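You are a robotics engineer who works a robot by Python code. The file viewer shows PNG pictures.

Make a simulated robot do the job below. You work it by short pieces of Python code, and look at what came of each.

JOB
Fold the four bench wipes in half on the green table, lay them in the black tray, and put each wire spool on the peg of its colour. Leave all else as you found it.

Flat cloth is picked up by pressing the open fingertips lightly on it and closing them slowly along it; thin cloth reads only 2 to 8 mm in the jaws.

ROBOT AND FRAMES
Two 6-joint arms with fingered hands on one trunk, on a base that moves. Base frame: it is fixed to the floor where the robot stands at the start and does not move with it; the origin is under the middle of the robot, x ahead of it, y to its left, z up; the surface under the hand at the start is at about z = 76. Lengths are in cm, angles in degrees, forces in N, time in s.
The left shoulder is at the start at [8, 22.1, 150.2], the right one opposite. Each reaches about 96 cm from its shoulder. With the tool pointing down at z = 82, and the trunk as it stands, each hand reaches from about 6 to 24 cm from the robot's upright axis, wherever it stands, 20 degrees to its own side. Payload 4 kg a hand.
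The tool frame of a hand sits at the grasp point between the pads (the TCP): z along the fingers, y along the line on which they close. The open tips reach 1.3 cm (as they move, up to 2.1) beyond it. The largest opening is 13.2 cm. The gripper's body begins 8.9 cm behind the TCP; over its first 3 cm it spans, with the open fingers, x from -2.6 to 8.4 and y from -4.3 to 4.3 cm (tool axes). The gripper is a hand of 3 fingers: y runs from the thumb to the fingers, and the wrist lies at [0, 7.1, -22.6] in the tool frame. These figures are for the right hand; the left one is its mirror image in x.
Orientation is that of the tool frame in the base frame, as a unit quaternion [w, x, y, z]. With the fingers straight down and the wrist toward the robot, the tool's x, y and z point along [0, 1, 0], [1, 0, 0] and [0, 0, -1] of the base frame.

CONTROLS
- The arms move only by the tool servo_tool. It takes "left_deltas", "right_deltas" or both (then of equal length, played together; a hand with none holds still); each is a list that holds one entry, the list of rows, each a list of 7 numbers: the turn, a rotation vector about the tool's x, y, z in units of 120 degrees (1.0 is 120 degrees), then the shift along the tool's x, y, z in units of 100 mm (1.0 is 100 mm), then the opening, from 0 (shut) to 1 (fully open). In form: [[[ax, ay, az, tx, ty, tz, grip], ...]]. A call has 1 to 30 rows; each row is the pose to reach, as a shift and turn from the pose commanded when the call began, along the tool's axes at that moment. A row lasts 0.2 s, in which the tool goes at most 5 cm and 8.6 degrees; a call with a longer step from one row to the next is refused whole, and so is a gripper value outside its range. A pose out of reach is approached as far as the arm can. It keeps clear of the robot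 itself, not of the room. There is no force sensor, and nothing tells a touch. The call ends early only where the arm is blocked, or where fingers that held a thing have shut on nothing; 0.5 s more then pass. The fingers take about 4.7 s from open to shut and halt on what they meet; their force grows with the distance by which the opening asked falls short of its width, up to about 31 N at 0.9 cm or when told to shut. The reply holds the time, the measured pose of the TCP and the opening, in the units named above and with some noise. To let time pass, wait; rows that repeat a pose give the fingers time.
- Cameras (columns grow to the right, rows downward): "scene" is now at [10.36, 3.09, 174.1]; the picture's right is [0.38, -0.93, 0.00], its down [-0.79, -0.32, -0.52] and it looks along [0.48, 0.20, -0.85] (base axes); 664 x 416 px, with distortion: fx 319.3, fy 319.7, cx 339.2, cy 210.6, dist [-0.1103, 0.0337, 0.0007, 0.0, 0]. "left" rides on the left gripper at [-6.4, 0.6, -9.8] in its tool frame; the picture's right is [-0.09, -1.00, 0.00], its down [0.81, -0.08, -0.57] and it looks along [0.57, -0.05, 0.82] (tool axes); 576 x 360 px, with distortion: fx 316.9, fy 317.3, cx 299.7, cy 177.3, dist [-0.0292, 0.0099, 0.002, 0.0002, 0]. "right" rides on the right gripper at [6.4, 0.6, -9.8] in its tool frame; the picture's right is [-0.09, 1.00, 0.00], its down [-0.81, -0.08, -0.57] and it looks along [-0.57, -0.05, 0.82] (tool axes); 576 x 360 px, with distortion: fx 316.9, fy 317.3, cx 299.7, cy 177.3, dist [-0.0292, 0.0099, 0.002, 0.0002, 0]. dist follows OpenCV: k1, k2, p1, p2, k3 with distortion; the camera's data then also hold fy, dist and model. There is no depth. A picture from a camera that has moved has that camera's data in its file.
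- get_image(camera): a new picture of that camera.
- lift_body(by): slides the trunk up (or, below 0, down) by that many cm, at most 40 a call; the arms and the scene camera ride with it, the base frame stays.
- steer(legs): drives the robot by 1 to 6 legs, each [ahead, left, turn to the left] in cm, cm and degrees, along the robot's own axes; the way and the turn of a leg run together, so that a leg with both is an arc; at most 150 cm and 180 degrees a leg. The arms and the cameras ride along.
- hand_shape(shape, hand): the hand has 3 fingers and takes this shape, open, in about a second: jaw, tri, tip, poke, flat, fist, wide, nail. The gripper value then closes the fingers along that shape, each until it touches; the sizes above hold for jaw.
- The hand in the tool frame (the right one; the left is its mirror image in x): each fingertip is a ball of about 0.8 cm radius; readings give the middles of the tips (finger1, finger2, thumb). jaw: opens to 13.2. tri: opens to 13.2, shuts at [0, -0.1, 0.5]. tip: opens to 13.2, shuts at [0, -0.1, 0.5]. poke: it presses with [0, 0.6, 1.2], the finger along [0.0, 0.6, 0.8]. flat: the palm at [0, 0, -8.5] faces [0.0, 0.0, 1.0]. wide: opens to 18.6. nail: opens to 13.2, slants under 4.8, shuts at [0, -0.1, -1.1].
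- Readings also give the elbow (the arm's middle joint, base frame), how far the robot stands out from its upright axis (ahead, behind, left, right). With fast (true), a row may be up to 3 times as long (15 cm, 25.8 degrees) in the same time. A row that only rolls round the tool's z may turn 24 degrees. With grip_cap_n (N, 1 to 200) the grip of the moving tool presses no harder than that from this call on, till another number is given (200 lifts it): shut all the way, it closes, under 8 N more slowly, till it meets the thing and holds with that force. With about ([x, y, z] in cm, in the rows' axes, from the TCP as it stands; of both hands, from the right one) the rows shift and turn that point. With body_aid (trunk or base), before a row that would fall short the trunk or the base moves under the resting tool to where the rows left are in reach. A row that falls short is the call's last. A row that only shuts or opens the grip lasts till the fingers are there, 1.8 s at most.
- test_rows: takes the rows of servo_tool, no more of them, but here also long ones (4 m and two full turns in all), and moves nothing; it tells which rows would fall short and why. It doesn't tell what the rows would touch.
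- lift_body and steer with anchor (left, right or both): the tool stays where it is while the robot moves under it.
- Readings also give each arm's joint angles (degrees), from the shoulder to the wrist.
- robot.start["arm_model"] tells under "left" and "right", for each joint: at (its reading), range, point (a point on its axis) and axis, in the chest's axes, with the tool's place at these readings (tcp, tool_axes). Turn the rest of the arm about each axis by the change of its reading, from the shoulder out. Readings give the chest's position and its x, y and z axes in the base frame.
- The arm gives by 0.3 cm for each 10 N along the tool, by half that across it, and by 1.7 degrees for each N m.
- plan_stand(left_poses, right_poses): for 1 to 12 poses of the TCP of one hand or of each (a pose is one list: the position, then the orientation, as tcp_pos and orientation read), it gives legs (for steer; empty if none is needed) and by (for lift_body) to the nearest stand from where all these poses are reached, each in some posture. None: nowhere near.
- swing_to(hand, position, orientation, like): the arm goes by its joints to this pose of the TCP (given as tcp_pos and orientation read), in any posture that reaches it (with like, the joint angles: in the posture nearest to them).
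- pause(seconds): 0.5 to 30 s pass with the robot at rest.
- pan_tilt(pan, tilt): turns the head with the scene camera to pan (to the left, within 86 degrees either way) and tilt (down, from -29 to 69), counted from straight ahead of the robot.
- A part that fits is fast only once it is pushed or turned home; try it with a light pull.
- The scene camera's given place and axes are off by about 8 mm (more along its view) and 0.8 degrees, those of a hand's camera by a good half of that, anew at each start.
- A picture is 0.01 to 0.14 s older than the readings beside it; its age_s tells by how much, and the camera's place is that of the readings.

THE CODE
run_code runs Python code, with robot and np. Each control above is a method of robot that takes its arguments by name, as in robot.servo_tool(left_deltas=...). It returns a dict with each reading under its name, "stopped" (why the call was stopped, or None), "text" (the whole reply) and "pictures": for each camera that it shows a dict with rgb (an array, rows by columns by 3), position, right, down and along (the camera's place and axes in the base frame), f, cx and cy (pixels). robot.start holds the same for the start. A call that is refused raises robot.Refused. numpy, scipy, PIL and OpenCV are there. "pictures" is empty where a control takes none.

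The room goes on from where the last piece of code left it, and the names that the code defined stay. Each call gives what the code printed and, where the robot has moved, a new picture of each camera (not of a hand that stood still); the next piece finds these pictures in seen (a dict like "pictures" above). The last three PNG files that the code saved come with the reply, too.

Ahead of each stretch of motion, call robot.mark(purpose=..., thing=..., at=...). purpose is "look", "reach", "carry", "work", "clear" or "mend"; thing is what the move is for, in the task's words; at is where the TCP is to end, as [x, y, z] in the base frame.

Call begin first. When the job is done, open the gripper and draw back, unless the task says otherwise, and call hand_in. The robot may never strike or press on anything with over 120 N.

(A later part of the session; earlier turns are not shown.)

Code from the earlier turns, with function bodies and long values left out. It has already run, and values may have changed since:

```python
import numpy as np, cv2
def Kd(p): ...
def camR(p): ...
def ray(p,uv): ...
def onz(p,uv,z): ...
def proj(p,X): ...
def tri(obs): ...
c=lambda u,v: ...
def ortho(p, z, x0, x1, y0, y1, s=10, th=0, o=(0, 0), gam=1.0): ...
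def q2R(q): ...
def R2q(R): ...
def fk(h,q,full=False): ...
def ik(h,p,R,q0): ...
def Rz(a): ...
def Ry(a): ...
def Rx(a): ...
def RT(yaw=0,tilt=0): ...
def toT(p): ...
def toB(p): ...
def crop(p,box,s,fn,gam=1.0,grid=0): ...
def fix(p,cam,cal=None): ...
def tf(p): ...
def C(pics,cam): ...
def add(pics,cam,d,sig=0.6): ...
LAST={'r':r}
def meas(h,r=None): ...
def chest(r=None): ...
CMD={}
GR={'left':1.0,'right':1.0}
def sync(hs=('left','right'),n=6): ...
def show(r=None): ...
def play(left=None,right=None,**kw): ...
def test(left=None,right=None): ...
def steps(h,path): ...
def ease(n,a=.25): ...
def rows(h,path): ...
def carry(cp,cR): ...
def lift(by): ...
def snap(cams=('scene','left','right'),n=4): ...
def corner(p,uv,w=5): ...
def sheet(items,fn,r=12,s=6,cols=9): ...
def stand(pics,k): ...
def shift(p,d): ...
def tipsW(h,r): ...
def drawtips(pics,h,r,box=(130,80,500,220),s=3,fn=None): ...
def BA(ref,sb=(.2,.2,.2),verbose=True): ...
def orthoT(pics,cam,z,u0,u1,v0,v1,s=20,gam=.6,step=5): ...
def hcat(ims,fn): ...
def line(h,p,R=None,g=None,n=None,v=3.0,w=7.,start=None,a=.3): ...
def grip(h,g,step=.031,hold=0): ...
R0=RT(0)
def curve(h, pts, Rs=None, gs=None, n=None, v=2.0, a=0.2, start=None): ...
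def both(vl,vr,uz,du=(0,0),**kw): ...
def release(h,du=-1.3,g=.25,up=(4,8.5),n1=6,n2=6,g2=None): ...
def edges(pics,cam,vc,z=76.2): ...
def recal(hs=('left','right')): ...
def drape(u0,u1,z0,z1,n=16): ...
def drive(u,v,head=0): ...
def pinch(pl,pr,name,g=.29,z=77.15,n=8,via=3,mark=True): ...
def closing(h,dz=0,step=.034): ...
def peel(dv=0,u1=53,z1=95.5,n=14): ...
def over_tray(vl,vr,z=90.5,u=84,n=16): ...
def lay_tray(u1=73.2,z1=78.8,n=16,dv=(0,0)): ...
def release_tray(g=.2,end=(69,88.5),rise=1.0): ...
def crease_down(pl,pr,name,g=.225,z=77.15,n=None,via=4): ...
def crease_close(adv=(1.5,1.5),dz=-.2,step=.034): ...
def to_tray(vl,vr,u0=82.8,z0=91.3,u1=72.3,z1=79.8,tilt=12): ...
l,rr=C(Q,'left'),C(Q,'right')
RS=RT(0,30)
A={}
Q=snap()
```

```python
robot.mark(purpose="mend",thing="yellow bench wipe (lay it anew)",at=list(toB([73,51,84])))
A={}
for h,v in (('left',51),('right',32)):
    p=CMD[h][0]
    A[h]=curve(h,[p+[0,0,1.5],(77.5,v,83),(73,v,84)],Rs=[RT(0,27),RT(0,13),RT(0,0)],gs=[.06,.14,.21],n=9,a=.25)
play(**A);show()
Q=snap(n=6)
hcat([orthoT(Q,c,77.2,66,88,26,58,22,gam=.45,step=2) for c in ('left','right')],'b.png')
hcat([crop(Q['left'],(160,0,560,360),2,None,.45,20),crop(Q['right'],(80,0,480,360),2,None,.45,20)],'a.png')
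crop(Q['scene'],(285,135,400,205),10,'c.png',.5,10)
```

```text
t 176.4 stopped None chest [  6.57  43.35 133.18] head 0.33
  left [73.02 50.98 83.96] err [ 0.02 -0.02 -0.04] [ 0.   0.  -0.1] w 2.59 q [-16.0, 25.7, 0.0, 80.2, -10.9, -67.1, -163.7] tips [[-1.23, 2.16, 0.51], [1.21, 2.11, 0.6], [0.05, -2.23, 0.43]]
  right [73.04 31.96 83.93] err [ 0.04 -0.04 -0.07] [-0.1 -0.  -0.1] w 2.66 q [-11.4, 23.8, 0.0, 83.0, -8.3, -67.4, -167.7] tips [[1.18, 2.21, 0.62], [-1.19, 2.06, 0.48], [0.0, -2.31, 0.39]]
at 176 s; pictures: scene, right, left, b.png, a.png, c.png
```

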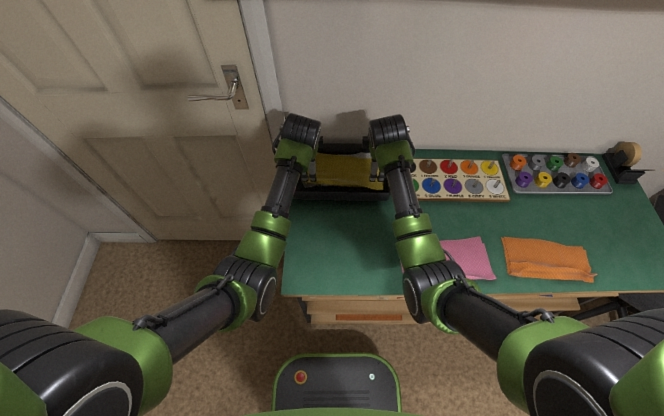

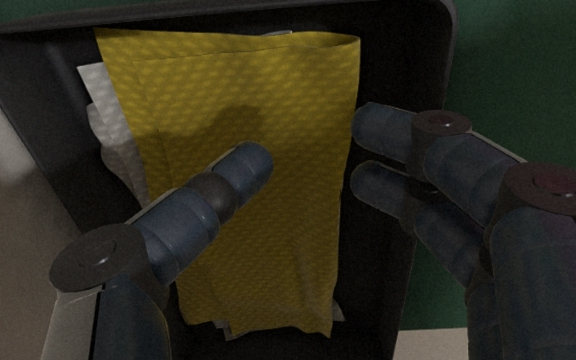

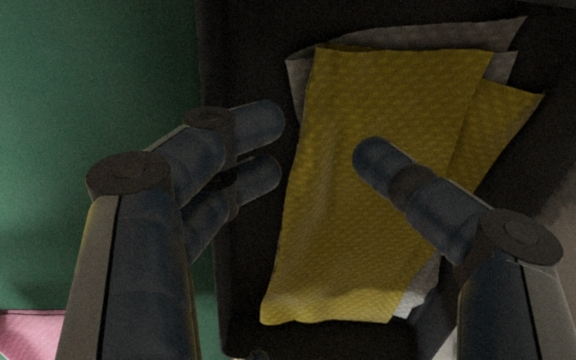

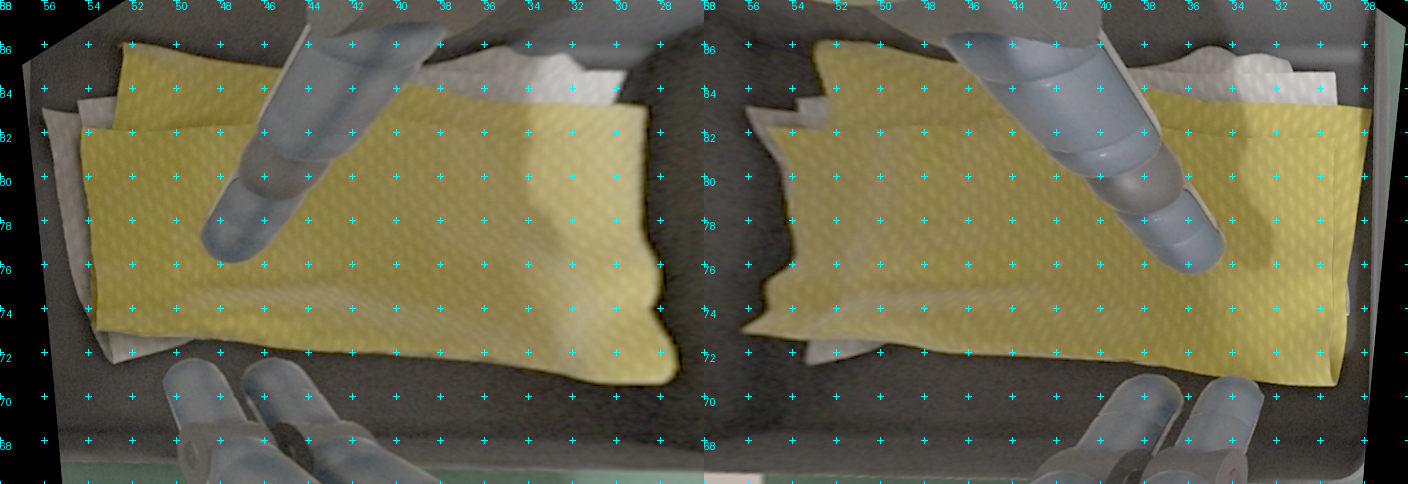

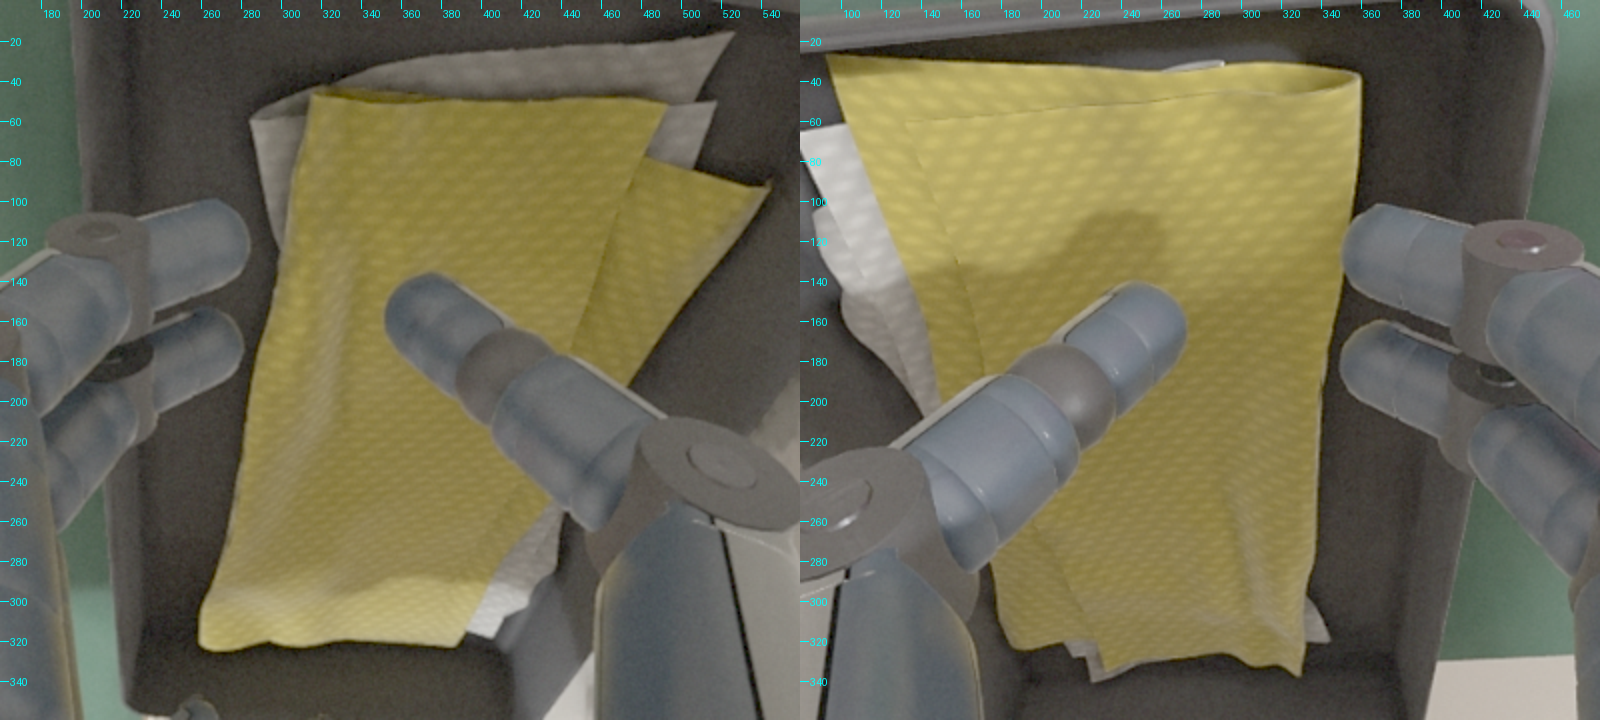

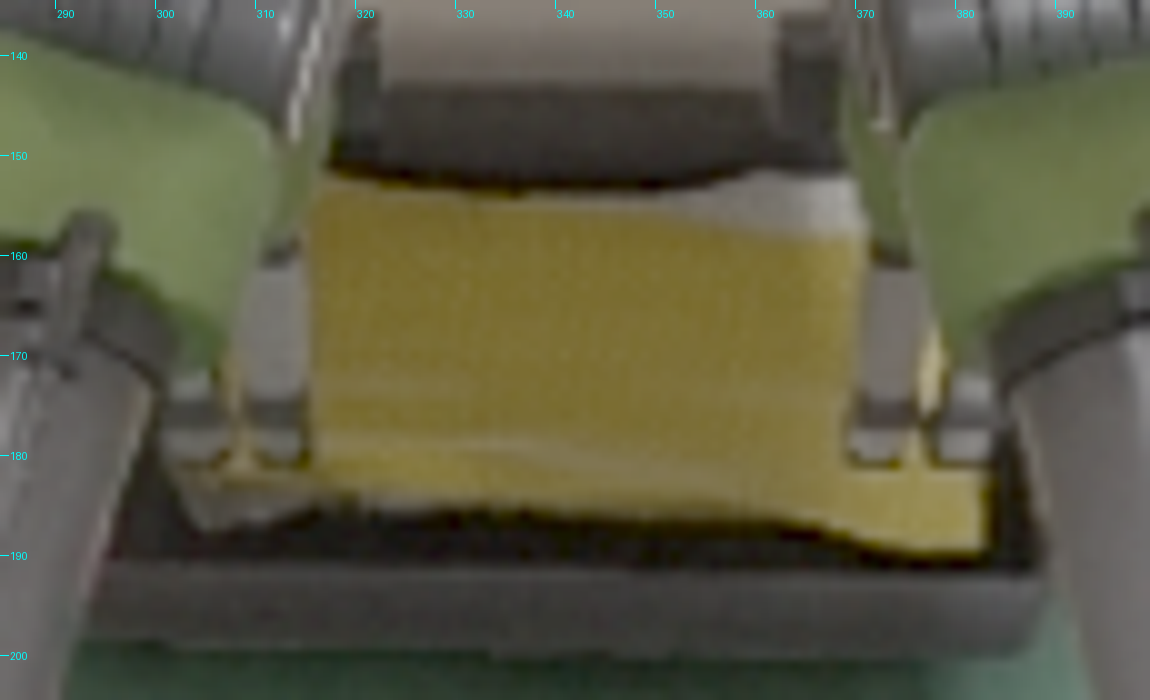

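```python
QT2=Q
l,rr,s=C(Q,'left'),C(Q,'right'),C(Q,'scene')
for n,a,b in [('yelCreaseL',(314,46),(329.5,337)),('whCreaseL',(284,58),(344,320)),('topL',(493,51),(232,334.5)),('botL',(544,92),(186,323)),('yelCreaseR',(260,321),(360,38))]:
    print(n,*tri([(l,a),(rr,b)]))
# plane sweep for the stack's height
def depth(pa,pb,u0,u1,v0,v1,zs,s=20,w=9):
    cs=[]
    for z in zs:
        f=lambda p:(lambda g:g-cv2.GaussianBlur(g,(0,0),8))(cv2.GaussianBlur(np.log(ortho(p,z,u0,u1,v0,v1,s).astype('f4')[...,:2].sum(-1)+5),(0,0),1.5))
        a,b=f(pa),f(pb);G=lambda x:cv2.GaussianBlur(x,(0,0),w)
        cs.append(G(a*b)/np.sqrt(G(a*a)*G(b*b)+1e-12))
    cs=np.array(cs);return np.array(zs)[cs.argmax(0)],cs.max(0)
crop(Q['left'],(260,20,440,200),7,'a.png',.4,10)
crop(Q['right'],(190,220,380,360),7,'b.png',.4,10)
```

```text
yelCreaseL [72.9  53.93 78.35] [0.030768446922053744, 0.03076844692204487]
whCreaseL [71.49 52.98 77.36] [0.03100334904137681, 0.031003349041395692]
topL [82.03 54.39 77.5 ] [0.039545246345711715, 0.039545246345748825]
botL [85.99 52.53 77.27] [0.04836019217434847, 0.04836019217435605]
yelCreaseR [70.66 29.19 77.91] [0.06732633958308627, 0.0673263395830892]
at 176 s; pictures: a.png, b.png
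```

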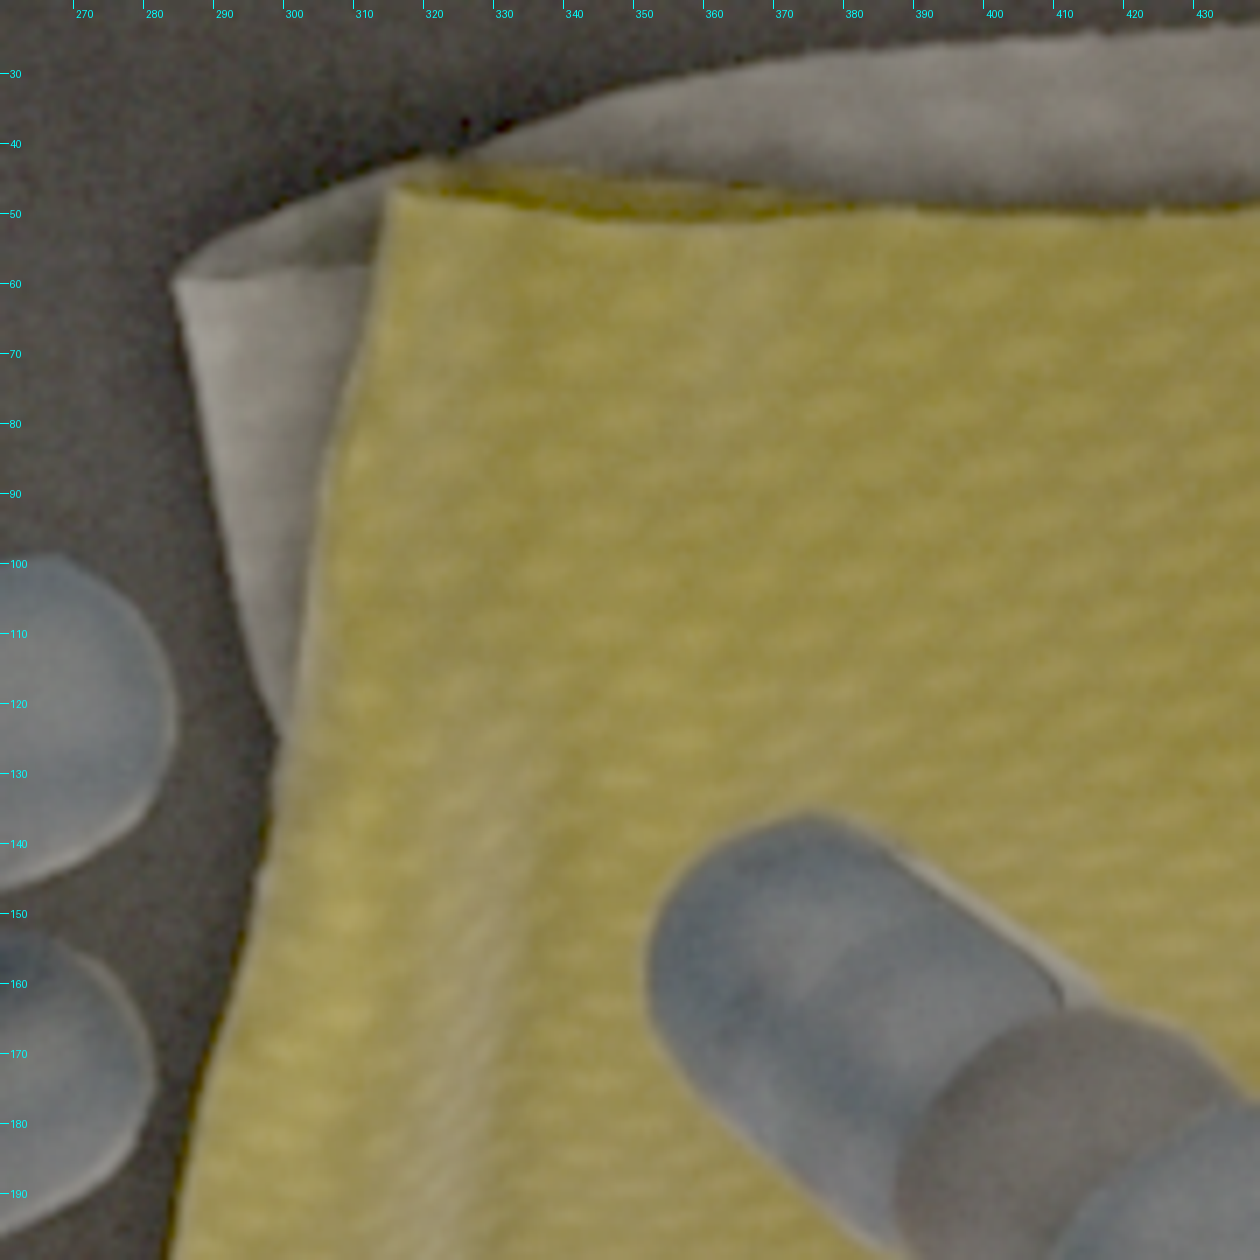

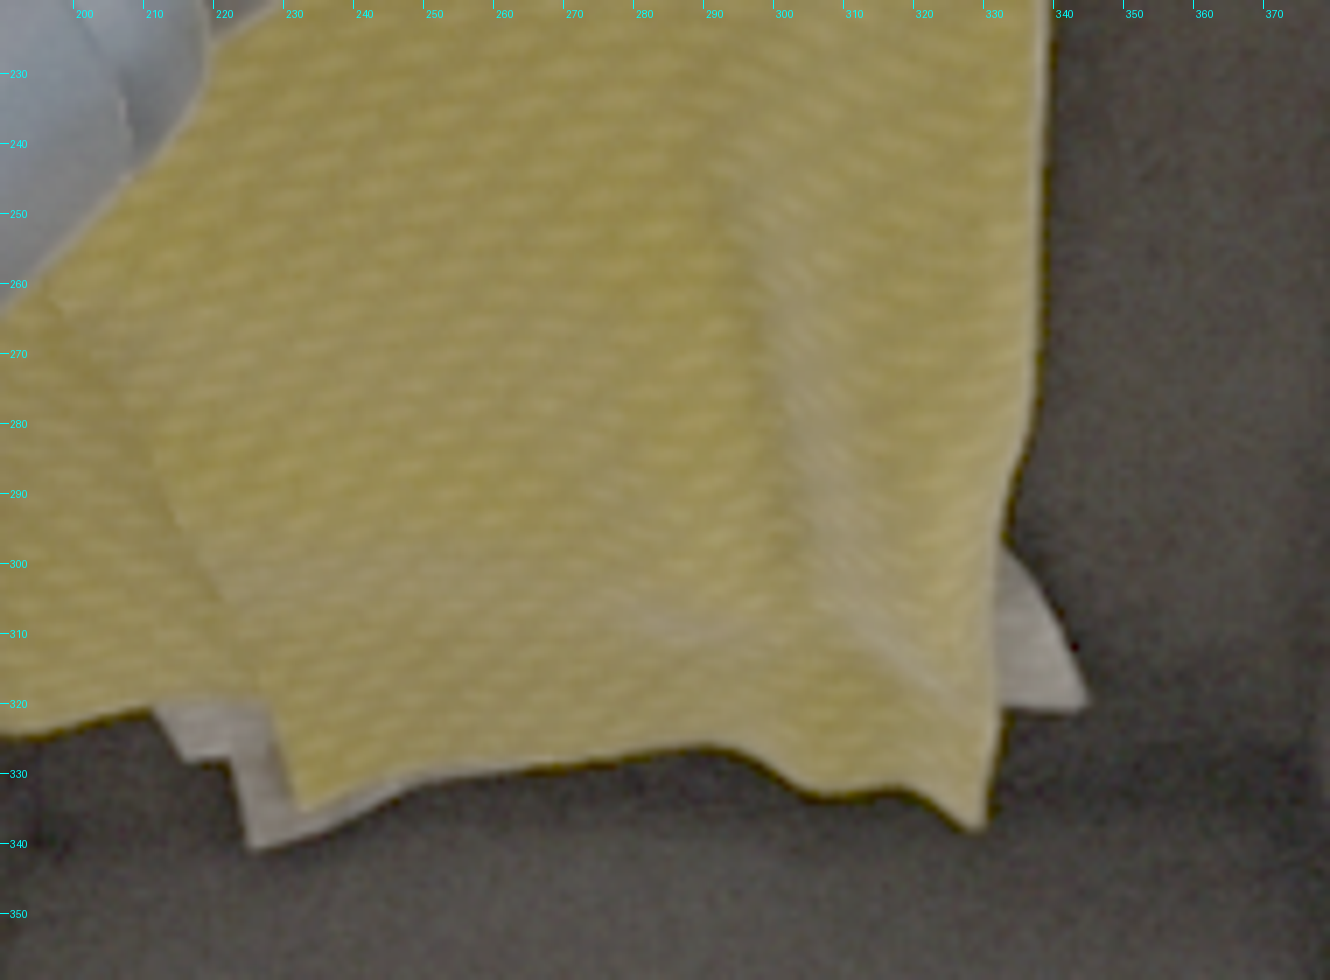

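```python
hcat([orthoT(Q,c,80.2,64,88,24,60,18,gam=.4,step=2) for c in ('left','right')],'a.png')
robot.mark(purpose="mend",thing="yellow bench wipe (make room at its crease)",at=list(toB([80,32.8,77.95])))
a=curve('right',[(78,32.8,81),(78.4,32.8,77.95)],Rs=[RT(0,3)]*2,gs=[.2,.2],n=7,a=.3)
a+=line('right',(80.0,33.0,77.92),n=4,start=a[-1])
a+=curve('right',[(79.6,33,80),(76.5,32.6,82),(73.6,32.4,82)],Rs=[RT(0,2),R0,R0],gs=[.2,.18,.17],n=7,start=a[-1])
play(right=a);show()
Q=snap(n=4)
hcat([orthoT(Q,c,77.6,66,88,26,58,22,gam=.45,step=2) for c in ('left','right')],'b.png')
```

```text
t 180.6 stopped None chest [  6.58  43.36 133.18] head 0.33
  left [73.01 50.99 83.95] err [ 0.01 -0.01 -0.05] [-0.   0.1 -0.1] w 2.59 q [-16.0, 25.7, 0.0, 80.2, -10.8, -67.2, -163.7] tips [[-1.23, 2.16, 0.51], [1.21, 2.11, 0.6], [0.05, -2.23, 0.43]]
  right [73.64 32.41 81.91] err [ 0.04  0.01 -0.09] [-0.2 -0.2 -0.1] w 2.21 q [-11.8, 24.3, 0.0, 78.8, -8.9, -63.7, -166.7] tips [[1.18, 1.9, 0.49], [-1.19, 2.01, 0.58], [-0.06, -2.09, 0.42]]
at 181 s; pictures: scene, right, a.png, b.png
```

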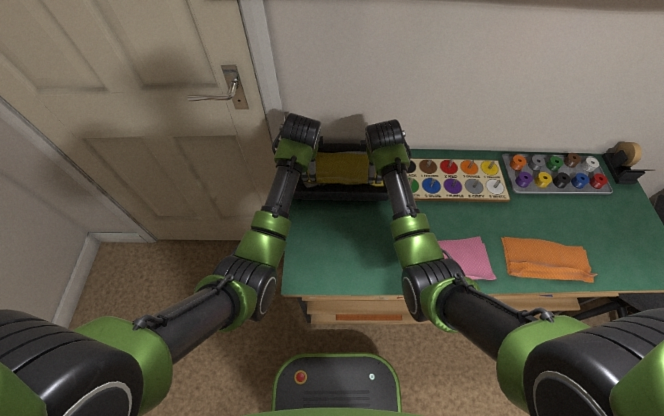

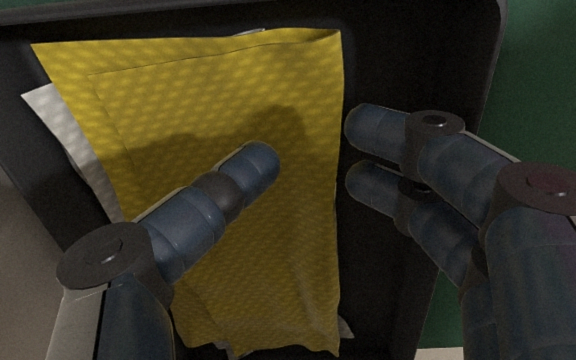

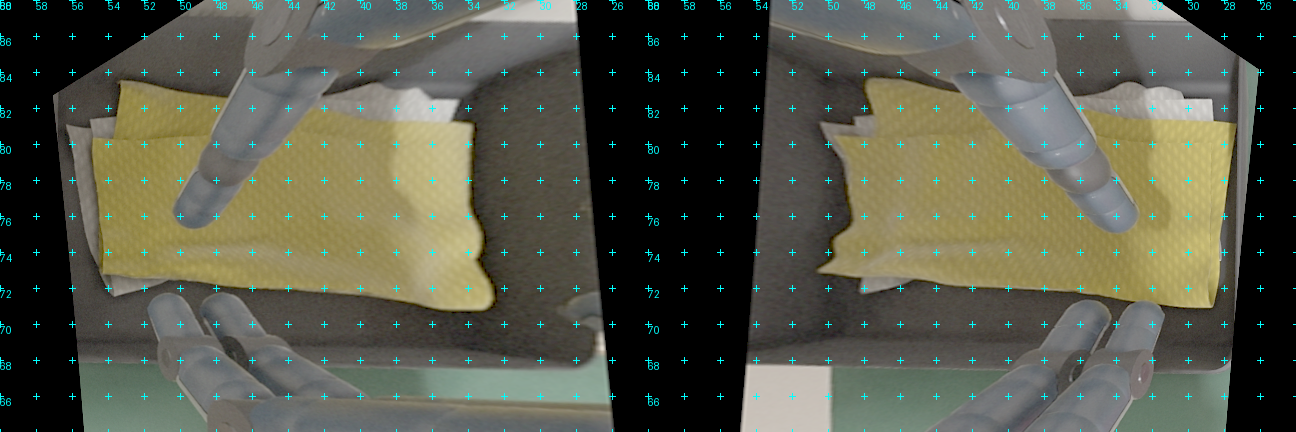

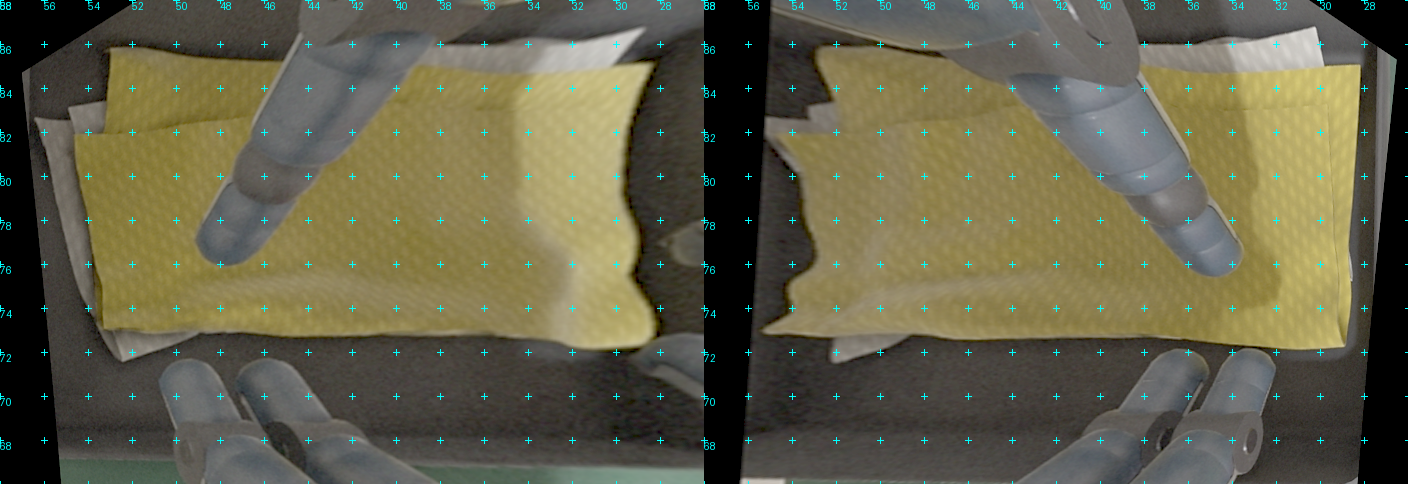

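```python
robot.mark(purpose="mend",thing="yellow bench wipe (lay it anew)",at=list(toB([75.4,50.4,78.4])))
L=curve('left',[(73.9,50.4,80.5),(73.9,50.4,78.42)],Rs=[RT(0,-7)]*2,gs=[.18,.18],n=6,a=.3)
Rr=curve('right',[(73.15,31.8,80),(73.15,31.8,77.55)],Rs=[R0]*2,gs=[.17,.17],n=6,a=.3)
play(L,Rr);show()
Qa=snap(n=2)
A={}
for h,ad,dz in (('left',1.5,-.15),('right',1.3,-.2)):
    p,R=CMD[h];g0=GR[h];n=5
    A[h]=[(p+np.array([ad,0,dz])*(i+1)/n,R,float(g0*(1-(i+1)/n))) for i in range(n)];A[h]+=[A[h][-1]]*2
play(**A);show()
Qb=snap(n=2)
hcat([crop(Qa['left'],(180,20,480,300),2,None,.45),crop(Qa['right'],(150,20,450,300),2,None,.45)],'a.png')
hcat([crop(Qb['left'],(180,20,480,300),2,None,.45),crop(Qb['right'],(150,20,450,300),2,None,.45)],'b.png')
if min(LAST['r']['left_width'],LAST['r']['right_width'])>.3:
    play(line('left',CMD['left'][0]+[.5,0,3],RT(0,-2),n=5),line('right',CMD['right'][0]+[.8,0,3.5],n=5));show()
    Q=snap(n=2)
    hcat([crop(Q['left'],(180,0,520,360),2,None,.45),crop(Q['right'],(110,0,450,360),2,None,.45)],'c.png')
```

```text
t 182.4 stopped None chest [  6.44  43.36 133.2 ] head 0.33
  left [73.82 50.42 78.44] err [-0.08  0.02  0.02] [-0.  -0.2 -0.2] w 2.29 q [-15.6, 31.6, 0.0, 62.4, -9.4, -61.9, -162.8] tips [[-1.2, 1.93, 0.55], [1.23, 2.07, 0.52], [-0.03, -2.02, 0.39]]
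  right [73.35 31.79 77.99] err [ 0.2  -0.01  0.44] [-0.1 -0.8 -0.1] w 2.27 q [-11.2, 22.9, 0.0, 74.1, -9.2, -57.1, -166.2] tips [[1.18, 1.9, 0.49], [-1.19, 2.01, 0.58], [-0.07, -1.82, 0.32]]
t 184.6 stopped None chest [  6.45  43.36 133.19] head 0.33
  left [75.38 50.38 78.29] err [-0.02 -0.02  0.02] [-0.  -0.2 -0.2] w 0.99 q [-15.2, 34.7, 0.0, 56.9, -9.3, -59.5, -162.8] tips [[-1.17, 0.61, 0.19], [1.13, 0.67, 0.15], [0.01, -0.42, -0.16]]
  right [74.49 31.81 77.58] err [0.04 0.01 0.23] [-0.1 -0.3 -0.1] w 1.04 q [-11.0, 25.3, 0.0, 70.0, -9.1, -55.7, -166.2] tips [[1.16, 0.76, 0.15], [-1.2, 0.69, 0.27], [0.02, -0.43, -0.11]]
t 186.1 stopped None chest [  6.6   43.35 133.18] head 0.33
  left [75.88 50.4  81.22] err [-0.02 -0.   -0.05] [ 0.   0.2 -0.1] w 0.83 q [-15.6, 31.7, 0.0, 66.3, -10.6, -61.4, -162.9] tips [[-1.17, 0.61, 0.19], [1.13, 0.67, 0.15], [0.01, -0.42, -0.16]]
  right [75.3  31.79 80.77] err [ 0.05 -0.01 -0.08] [-0.2 -0.2 -0.1] w 0.95 q [-10.8, 26.7, 0.0, 73.2, -8.5, -60.3, -167.2] tips [[1.16, 0.76, 0.15], [-1.28, 0.45, 0.14], [0.02, -0.43, -0.11]]
at 186 s; pictures: scene, right, left, a.png, b.png, c.png
```

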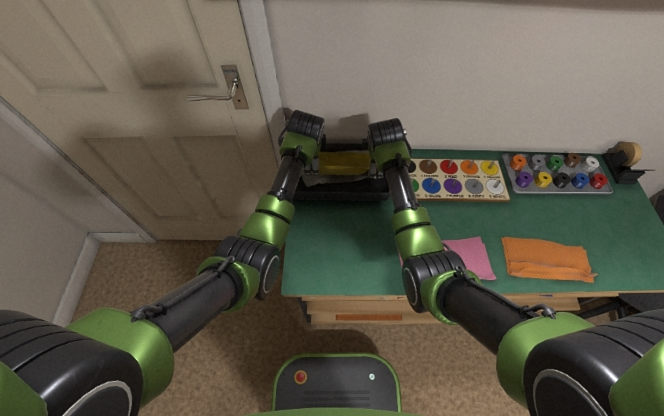

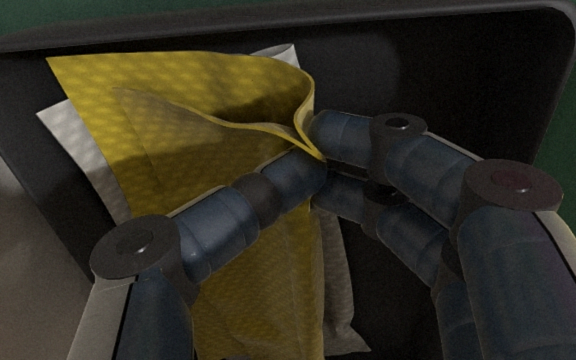

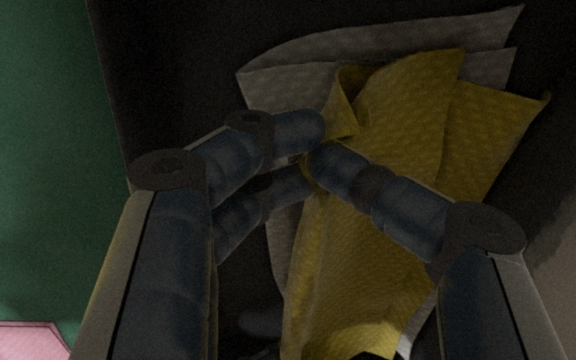

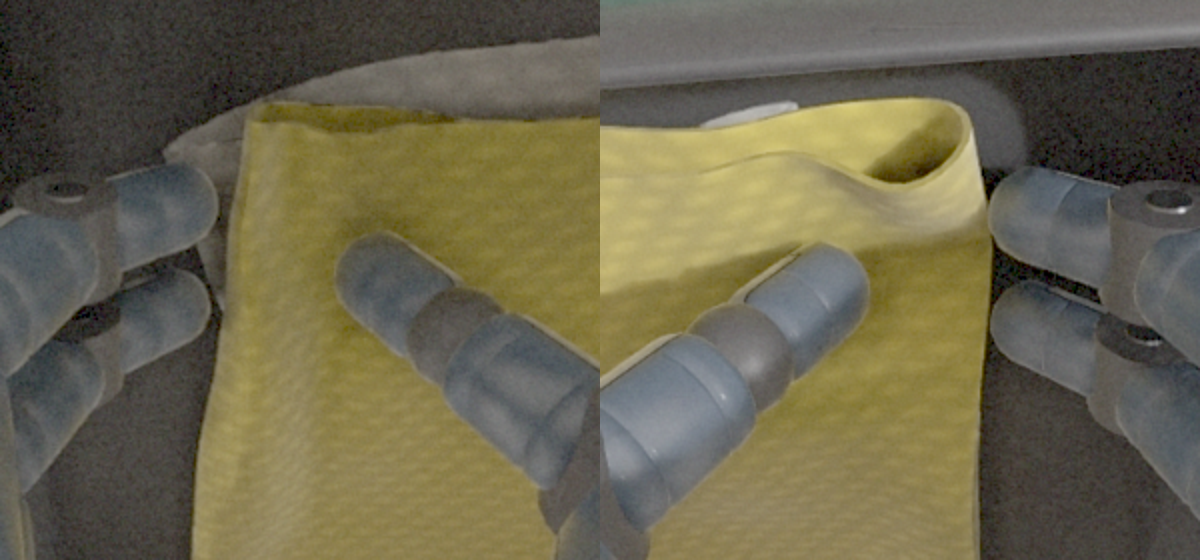

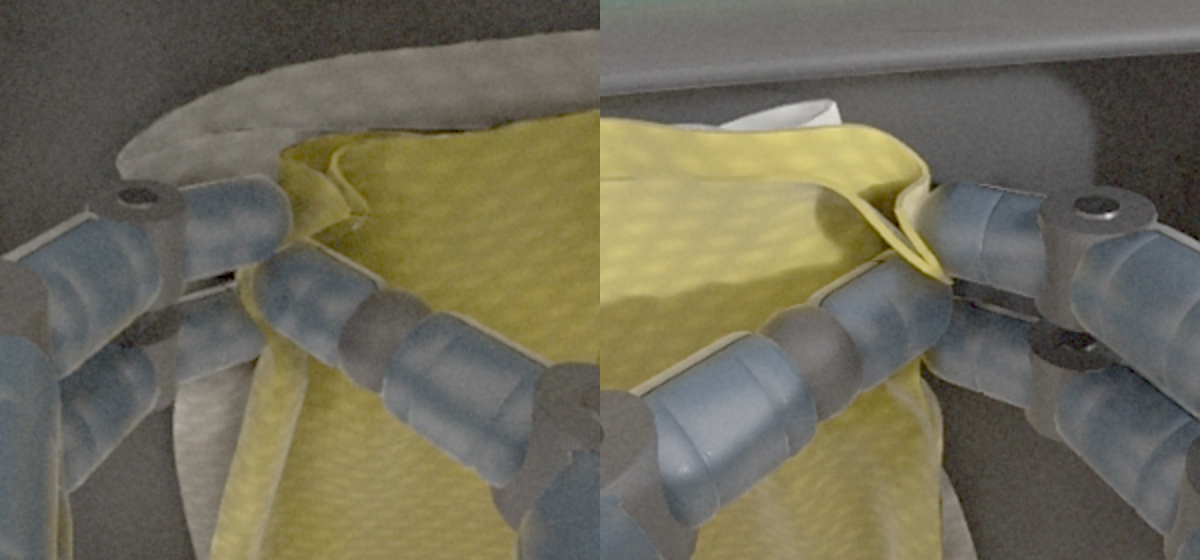

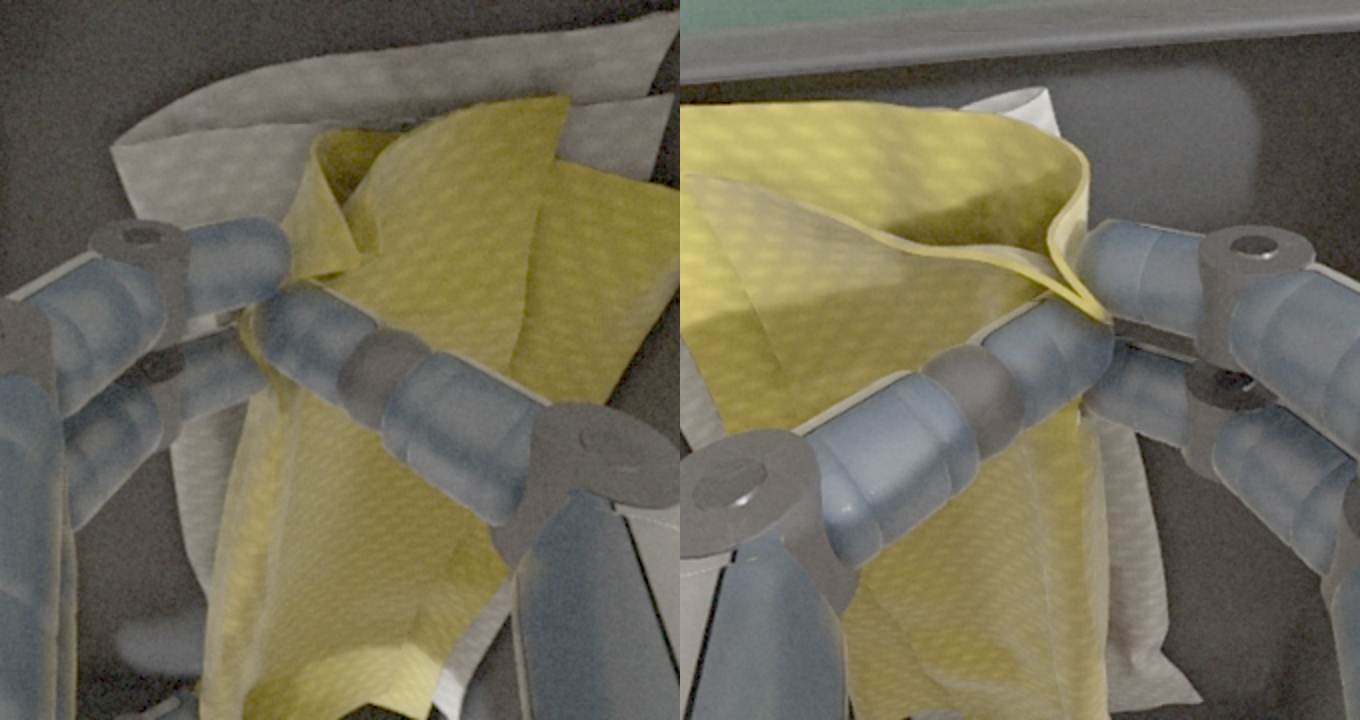

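```python
L=curve('left',[(78.5,50.4,84.3),(81.5,50.3,86),(83.6,50.2,86.2)],Rs=[RT(0,5),RT(0,12),RT(0,16)],n=9)
Rr=curve('right',[(78.3,31.8,84.8),(81.3,31.8,87),(83.2,31.8,87.3)],Rs=[RT(0,5),RT(0,12),RT(0,16)],n=9)
play(L,Rr);show()
Q=snap(n=3)
hcat([crop(Q['left'],(150,0,450,360),2,None,.45,20),crop(Q['right'],(170,0,470,360),2,None,.45,20)],'a.png')
crop(Q['scene'],(285,120,400,205),10,'c.png',.5,10)
```

```text
t 188.3 stopped None chest [  6.62  43.35 133.18] head 0.33
  left [83.58 50.2  86.17] err [-0.02 -0.   -0.03] [ 0.3  0.2 -0.1] w 0.83 q [-15.6, 33.6, 0.0, 66.2, -17.7, -46.1, -159.1] tips [[-1.17, 0.61, 0.19], [1.13, 0.67, 0.15], [0.01, -0.42, -0.16]]
  right [83.26 31.79 87.23] err [ 0.06 -0.01 -0.07] [ 0.  -0.1 -0.1] w 0.95 q [-10.4, 30.7, 0.0, 72.9, -12.0, -48.3, -165.9] tips [[1.16, 0.76, 0.15], [-1.28, 0.45, 0.14], [0.02, -0.43, -0.11]]
at 188 s; pictures: scene, right, left, a.png, c.png
```

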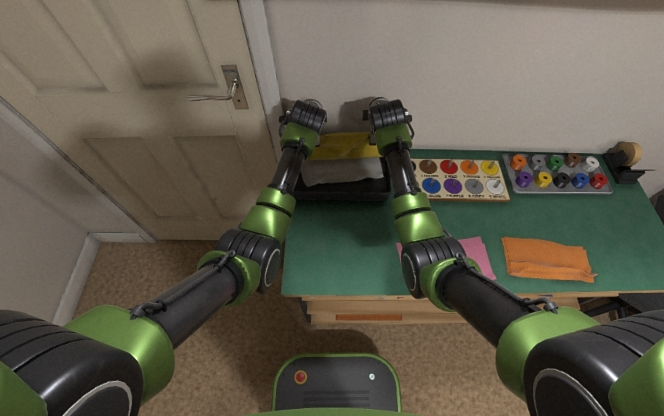

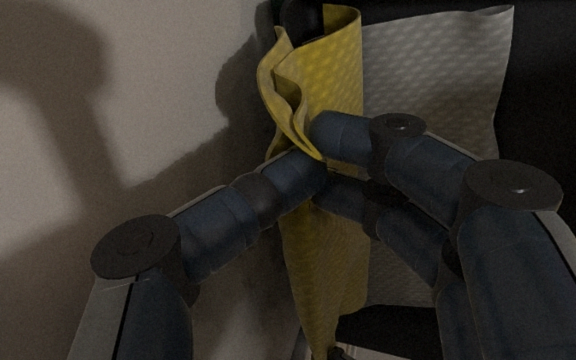

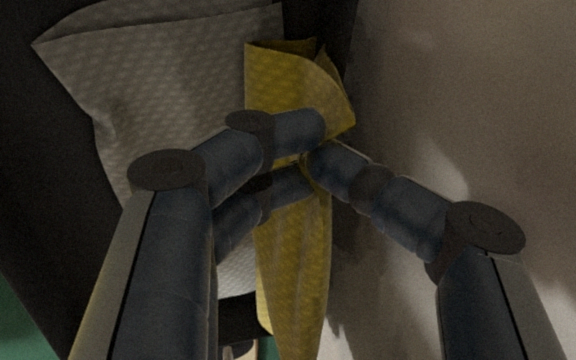

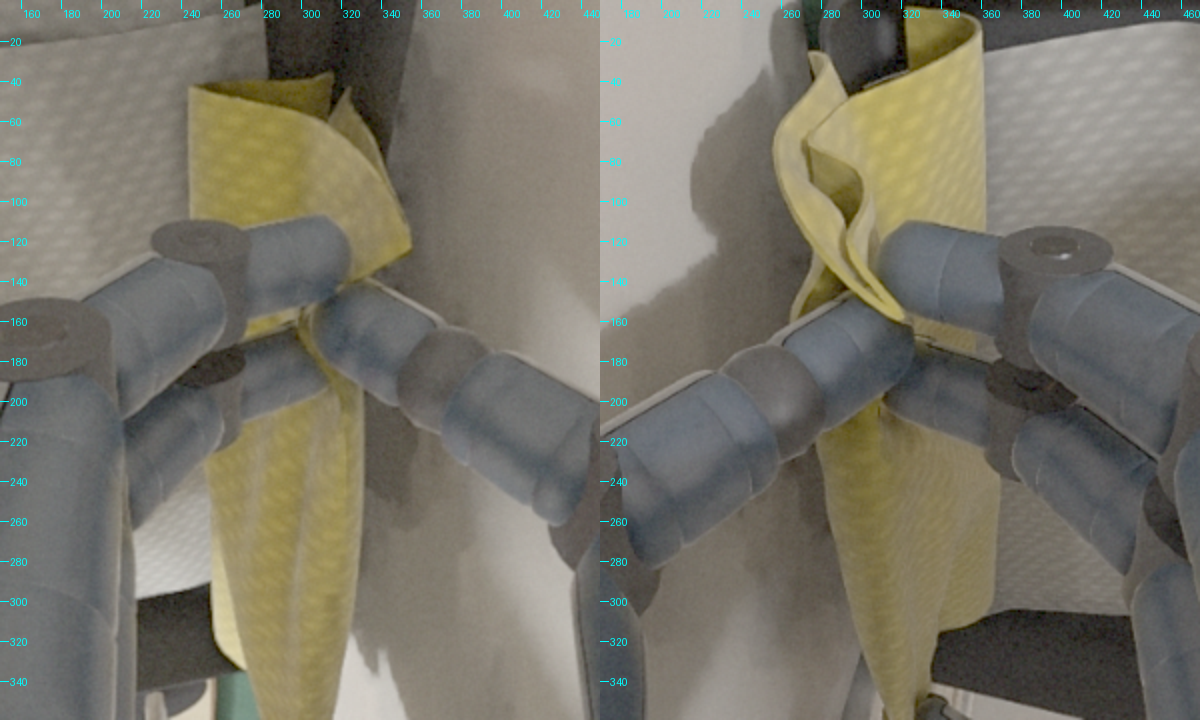

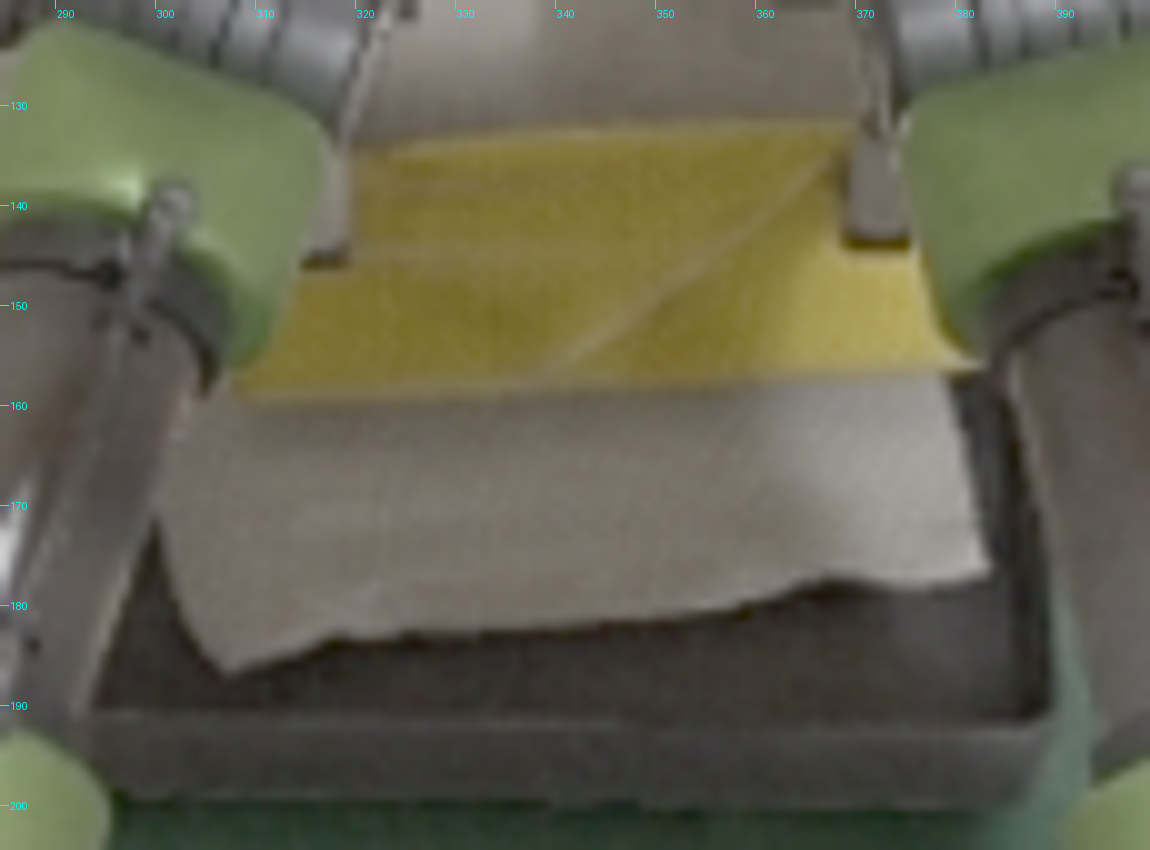

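```python
def onv(p,uv,v):
    d=ray(p,uv)[0];o=p['position'];return o+d*(v-o[1])/d[1]
for v in (52.5,53.5): print(onv(C(Q,'left'),(324,44),v))
for v in (28.5,29.5): print(onv(C(Q,'right'),(279,25),v))
L=curve('left',[(82.6,50.3,85),(81.3,50.3,83),(79.8,50.3,81.2)],Rs=[RT(0,14),RT(0,12),RT(0,9)],n=9)
Rr=curve('right',[(81.7,31.9,86.2),(80.3,31.9,84),(78.6,31.9,81.8)],Rs=[RT(0,13),RT(0,11),RT(0,8)],n=9)
play(L,Rr);show()
Q=snap(n=3)
hcat([crop(Q['left'],(150,0,520,360),2,None,.45,20),crop(Q['right'],(100,0,470,360),2,None,.45,20)],'a.png')
hcat([orthoT(Q,c,77.2,66,88,26,58,22,gam=.45,step=2) for c in ('left','right')],'b.png')
```

```text
[86.77 52.5  77.32]
[85.06 53.5  81.71]
[86.79 28.5  79.79]
[89.07 29.5  73.87]
t 190.9 stopped None chest [  6.6   43.35 133.18] head 0.33
  left [79.8  50.32 81.15] err [ 0.    0.02 -0.05] [ 0.2 -0.1 -0.1] w 0.83 q [-15.8, 30.9, 0.0, 64.7, -15.8, -48.4, -159.3] tips [[-1.17, 0.61, 0.19], [1.13, 0.67, 0.15], [0.01, -0.42, -0.16]]
  right [78.67 31.88 81.71] err [ 0.07 -0.02 -0.09] [-0.   0.2 -0. ] w 0.95 q [-10.8, 27.4, 0.0, 71.7, -10.6, -52.2, -165.9] tips [[1.16, 0.76, 0.15], [-1.28, 0.45, 0.14], [0.02, -0.43, -0.11]]
at 191 s; pictures: scene, right, left, a.png, b.png
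```

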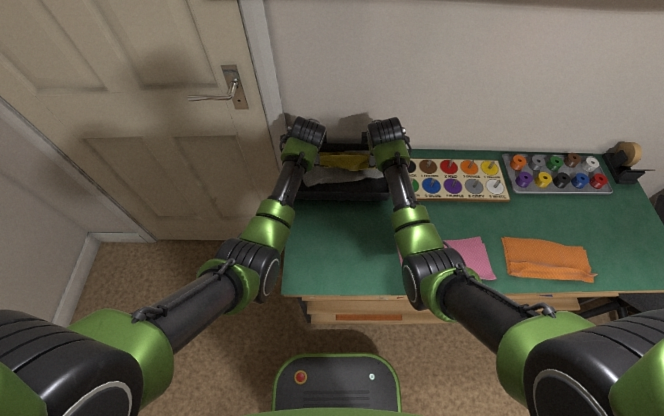

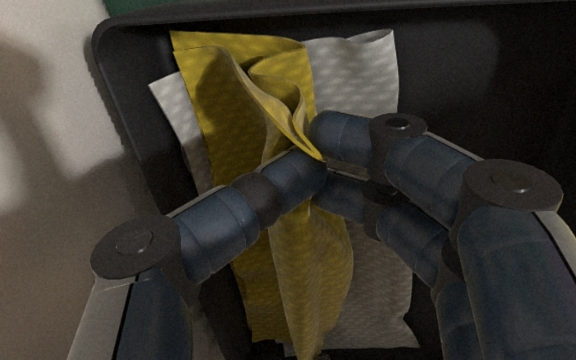

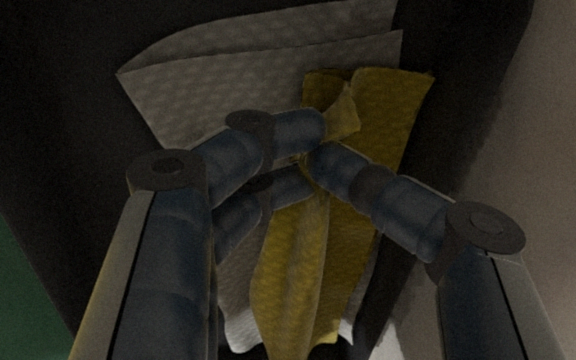

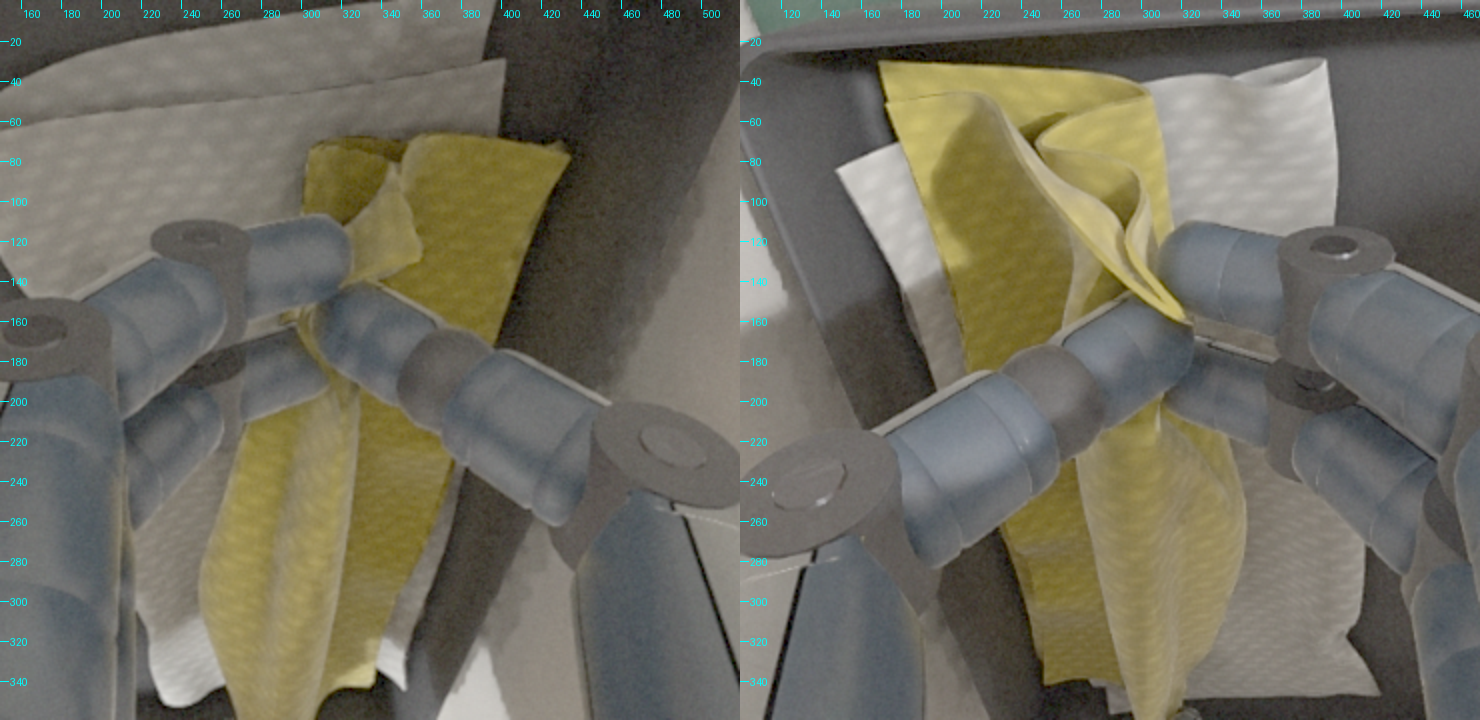

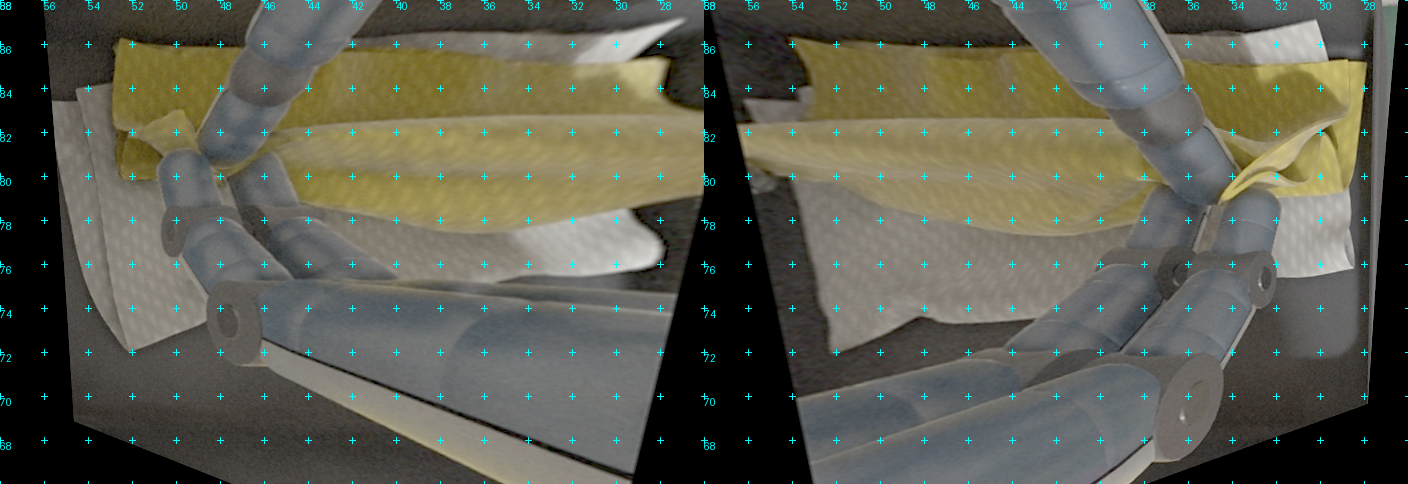

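```python
L=curve('left',[(78.4,50.4,80.2),(77.2,50.5,79.3)],Rs=[RT(0,7),RT(0,5)],n=6)
Rr=curve('right',[(77.2,31.9,80.5),(75.9,31.9,79.3)],Rs=[RT(0,6),RT(0,5)],n=6)
play(L,Rr);show()
Q=snap(n=3)
hcat([crop(Q['left'],(150,0,520,360),2,None,.45,20),crop(Q['right'],(100,0,470,360),2,None,.45,20)],'a.png')
hcat([orthoT(Q,c,77.2,66,88,26,58,22,gam=.45,step=2) for c in ('left','right')],'b.png')
```

```text
t 192.6 stopped None chest [  6.58  43.34 133.18] head 0.33
  left [77.19 50.5  79.26] err [-0.01 -0.   -0.04] [ 0.2  0.  -0.1] w 0.83 q [-15.9, 29.0, 0.0, 65.8, -14.1, -51.6, -160.1] tips [[-1.17, 0.61, 0.19], [1.13, 0.67, 0.15], [0.01, -0.42, -0.16]]
  right [75.94 31.88 79.25] err [ 0.04 -0.02 -0.05] [ 0.   0.1 -0.1] w 0.95 q [-11.1, 24.4, 0.0, 73.0, -10.3, -53.3, -165.6] tips [[1.16, 0.76, 0.15], [-1.28, 0.45, 0.14], [0.02, -0.43, -0.11]]
at 193 s; pictures: scene, right, left, a.png, b.png
```

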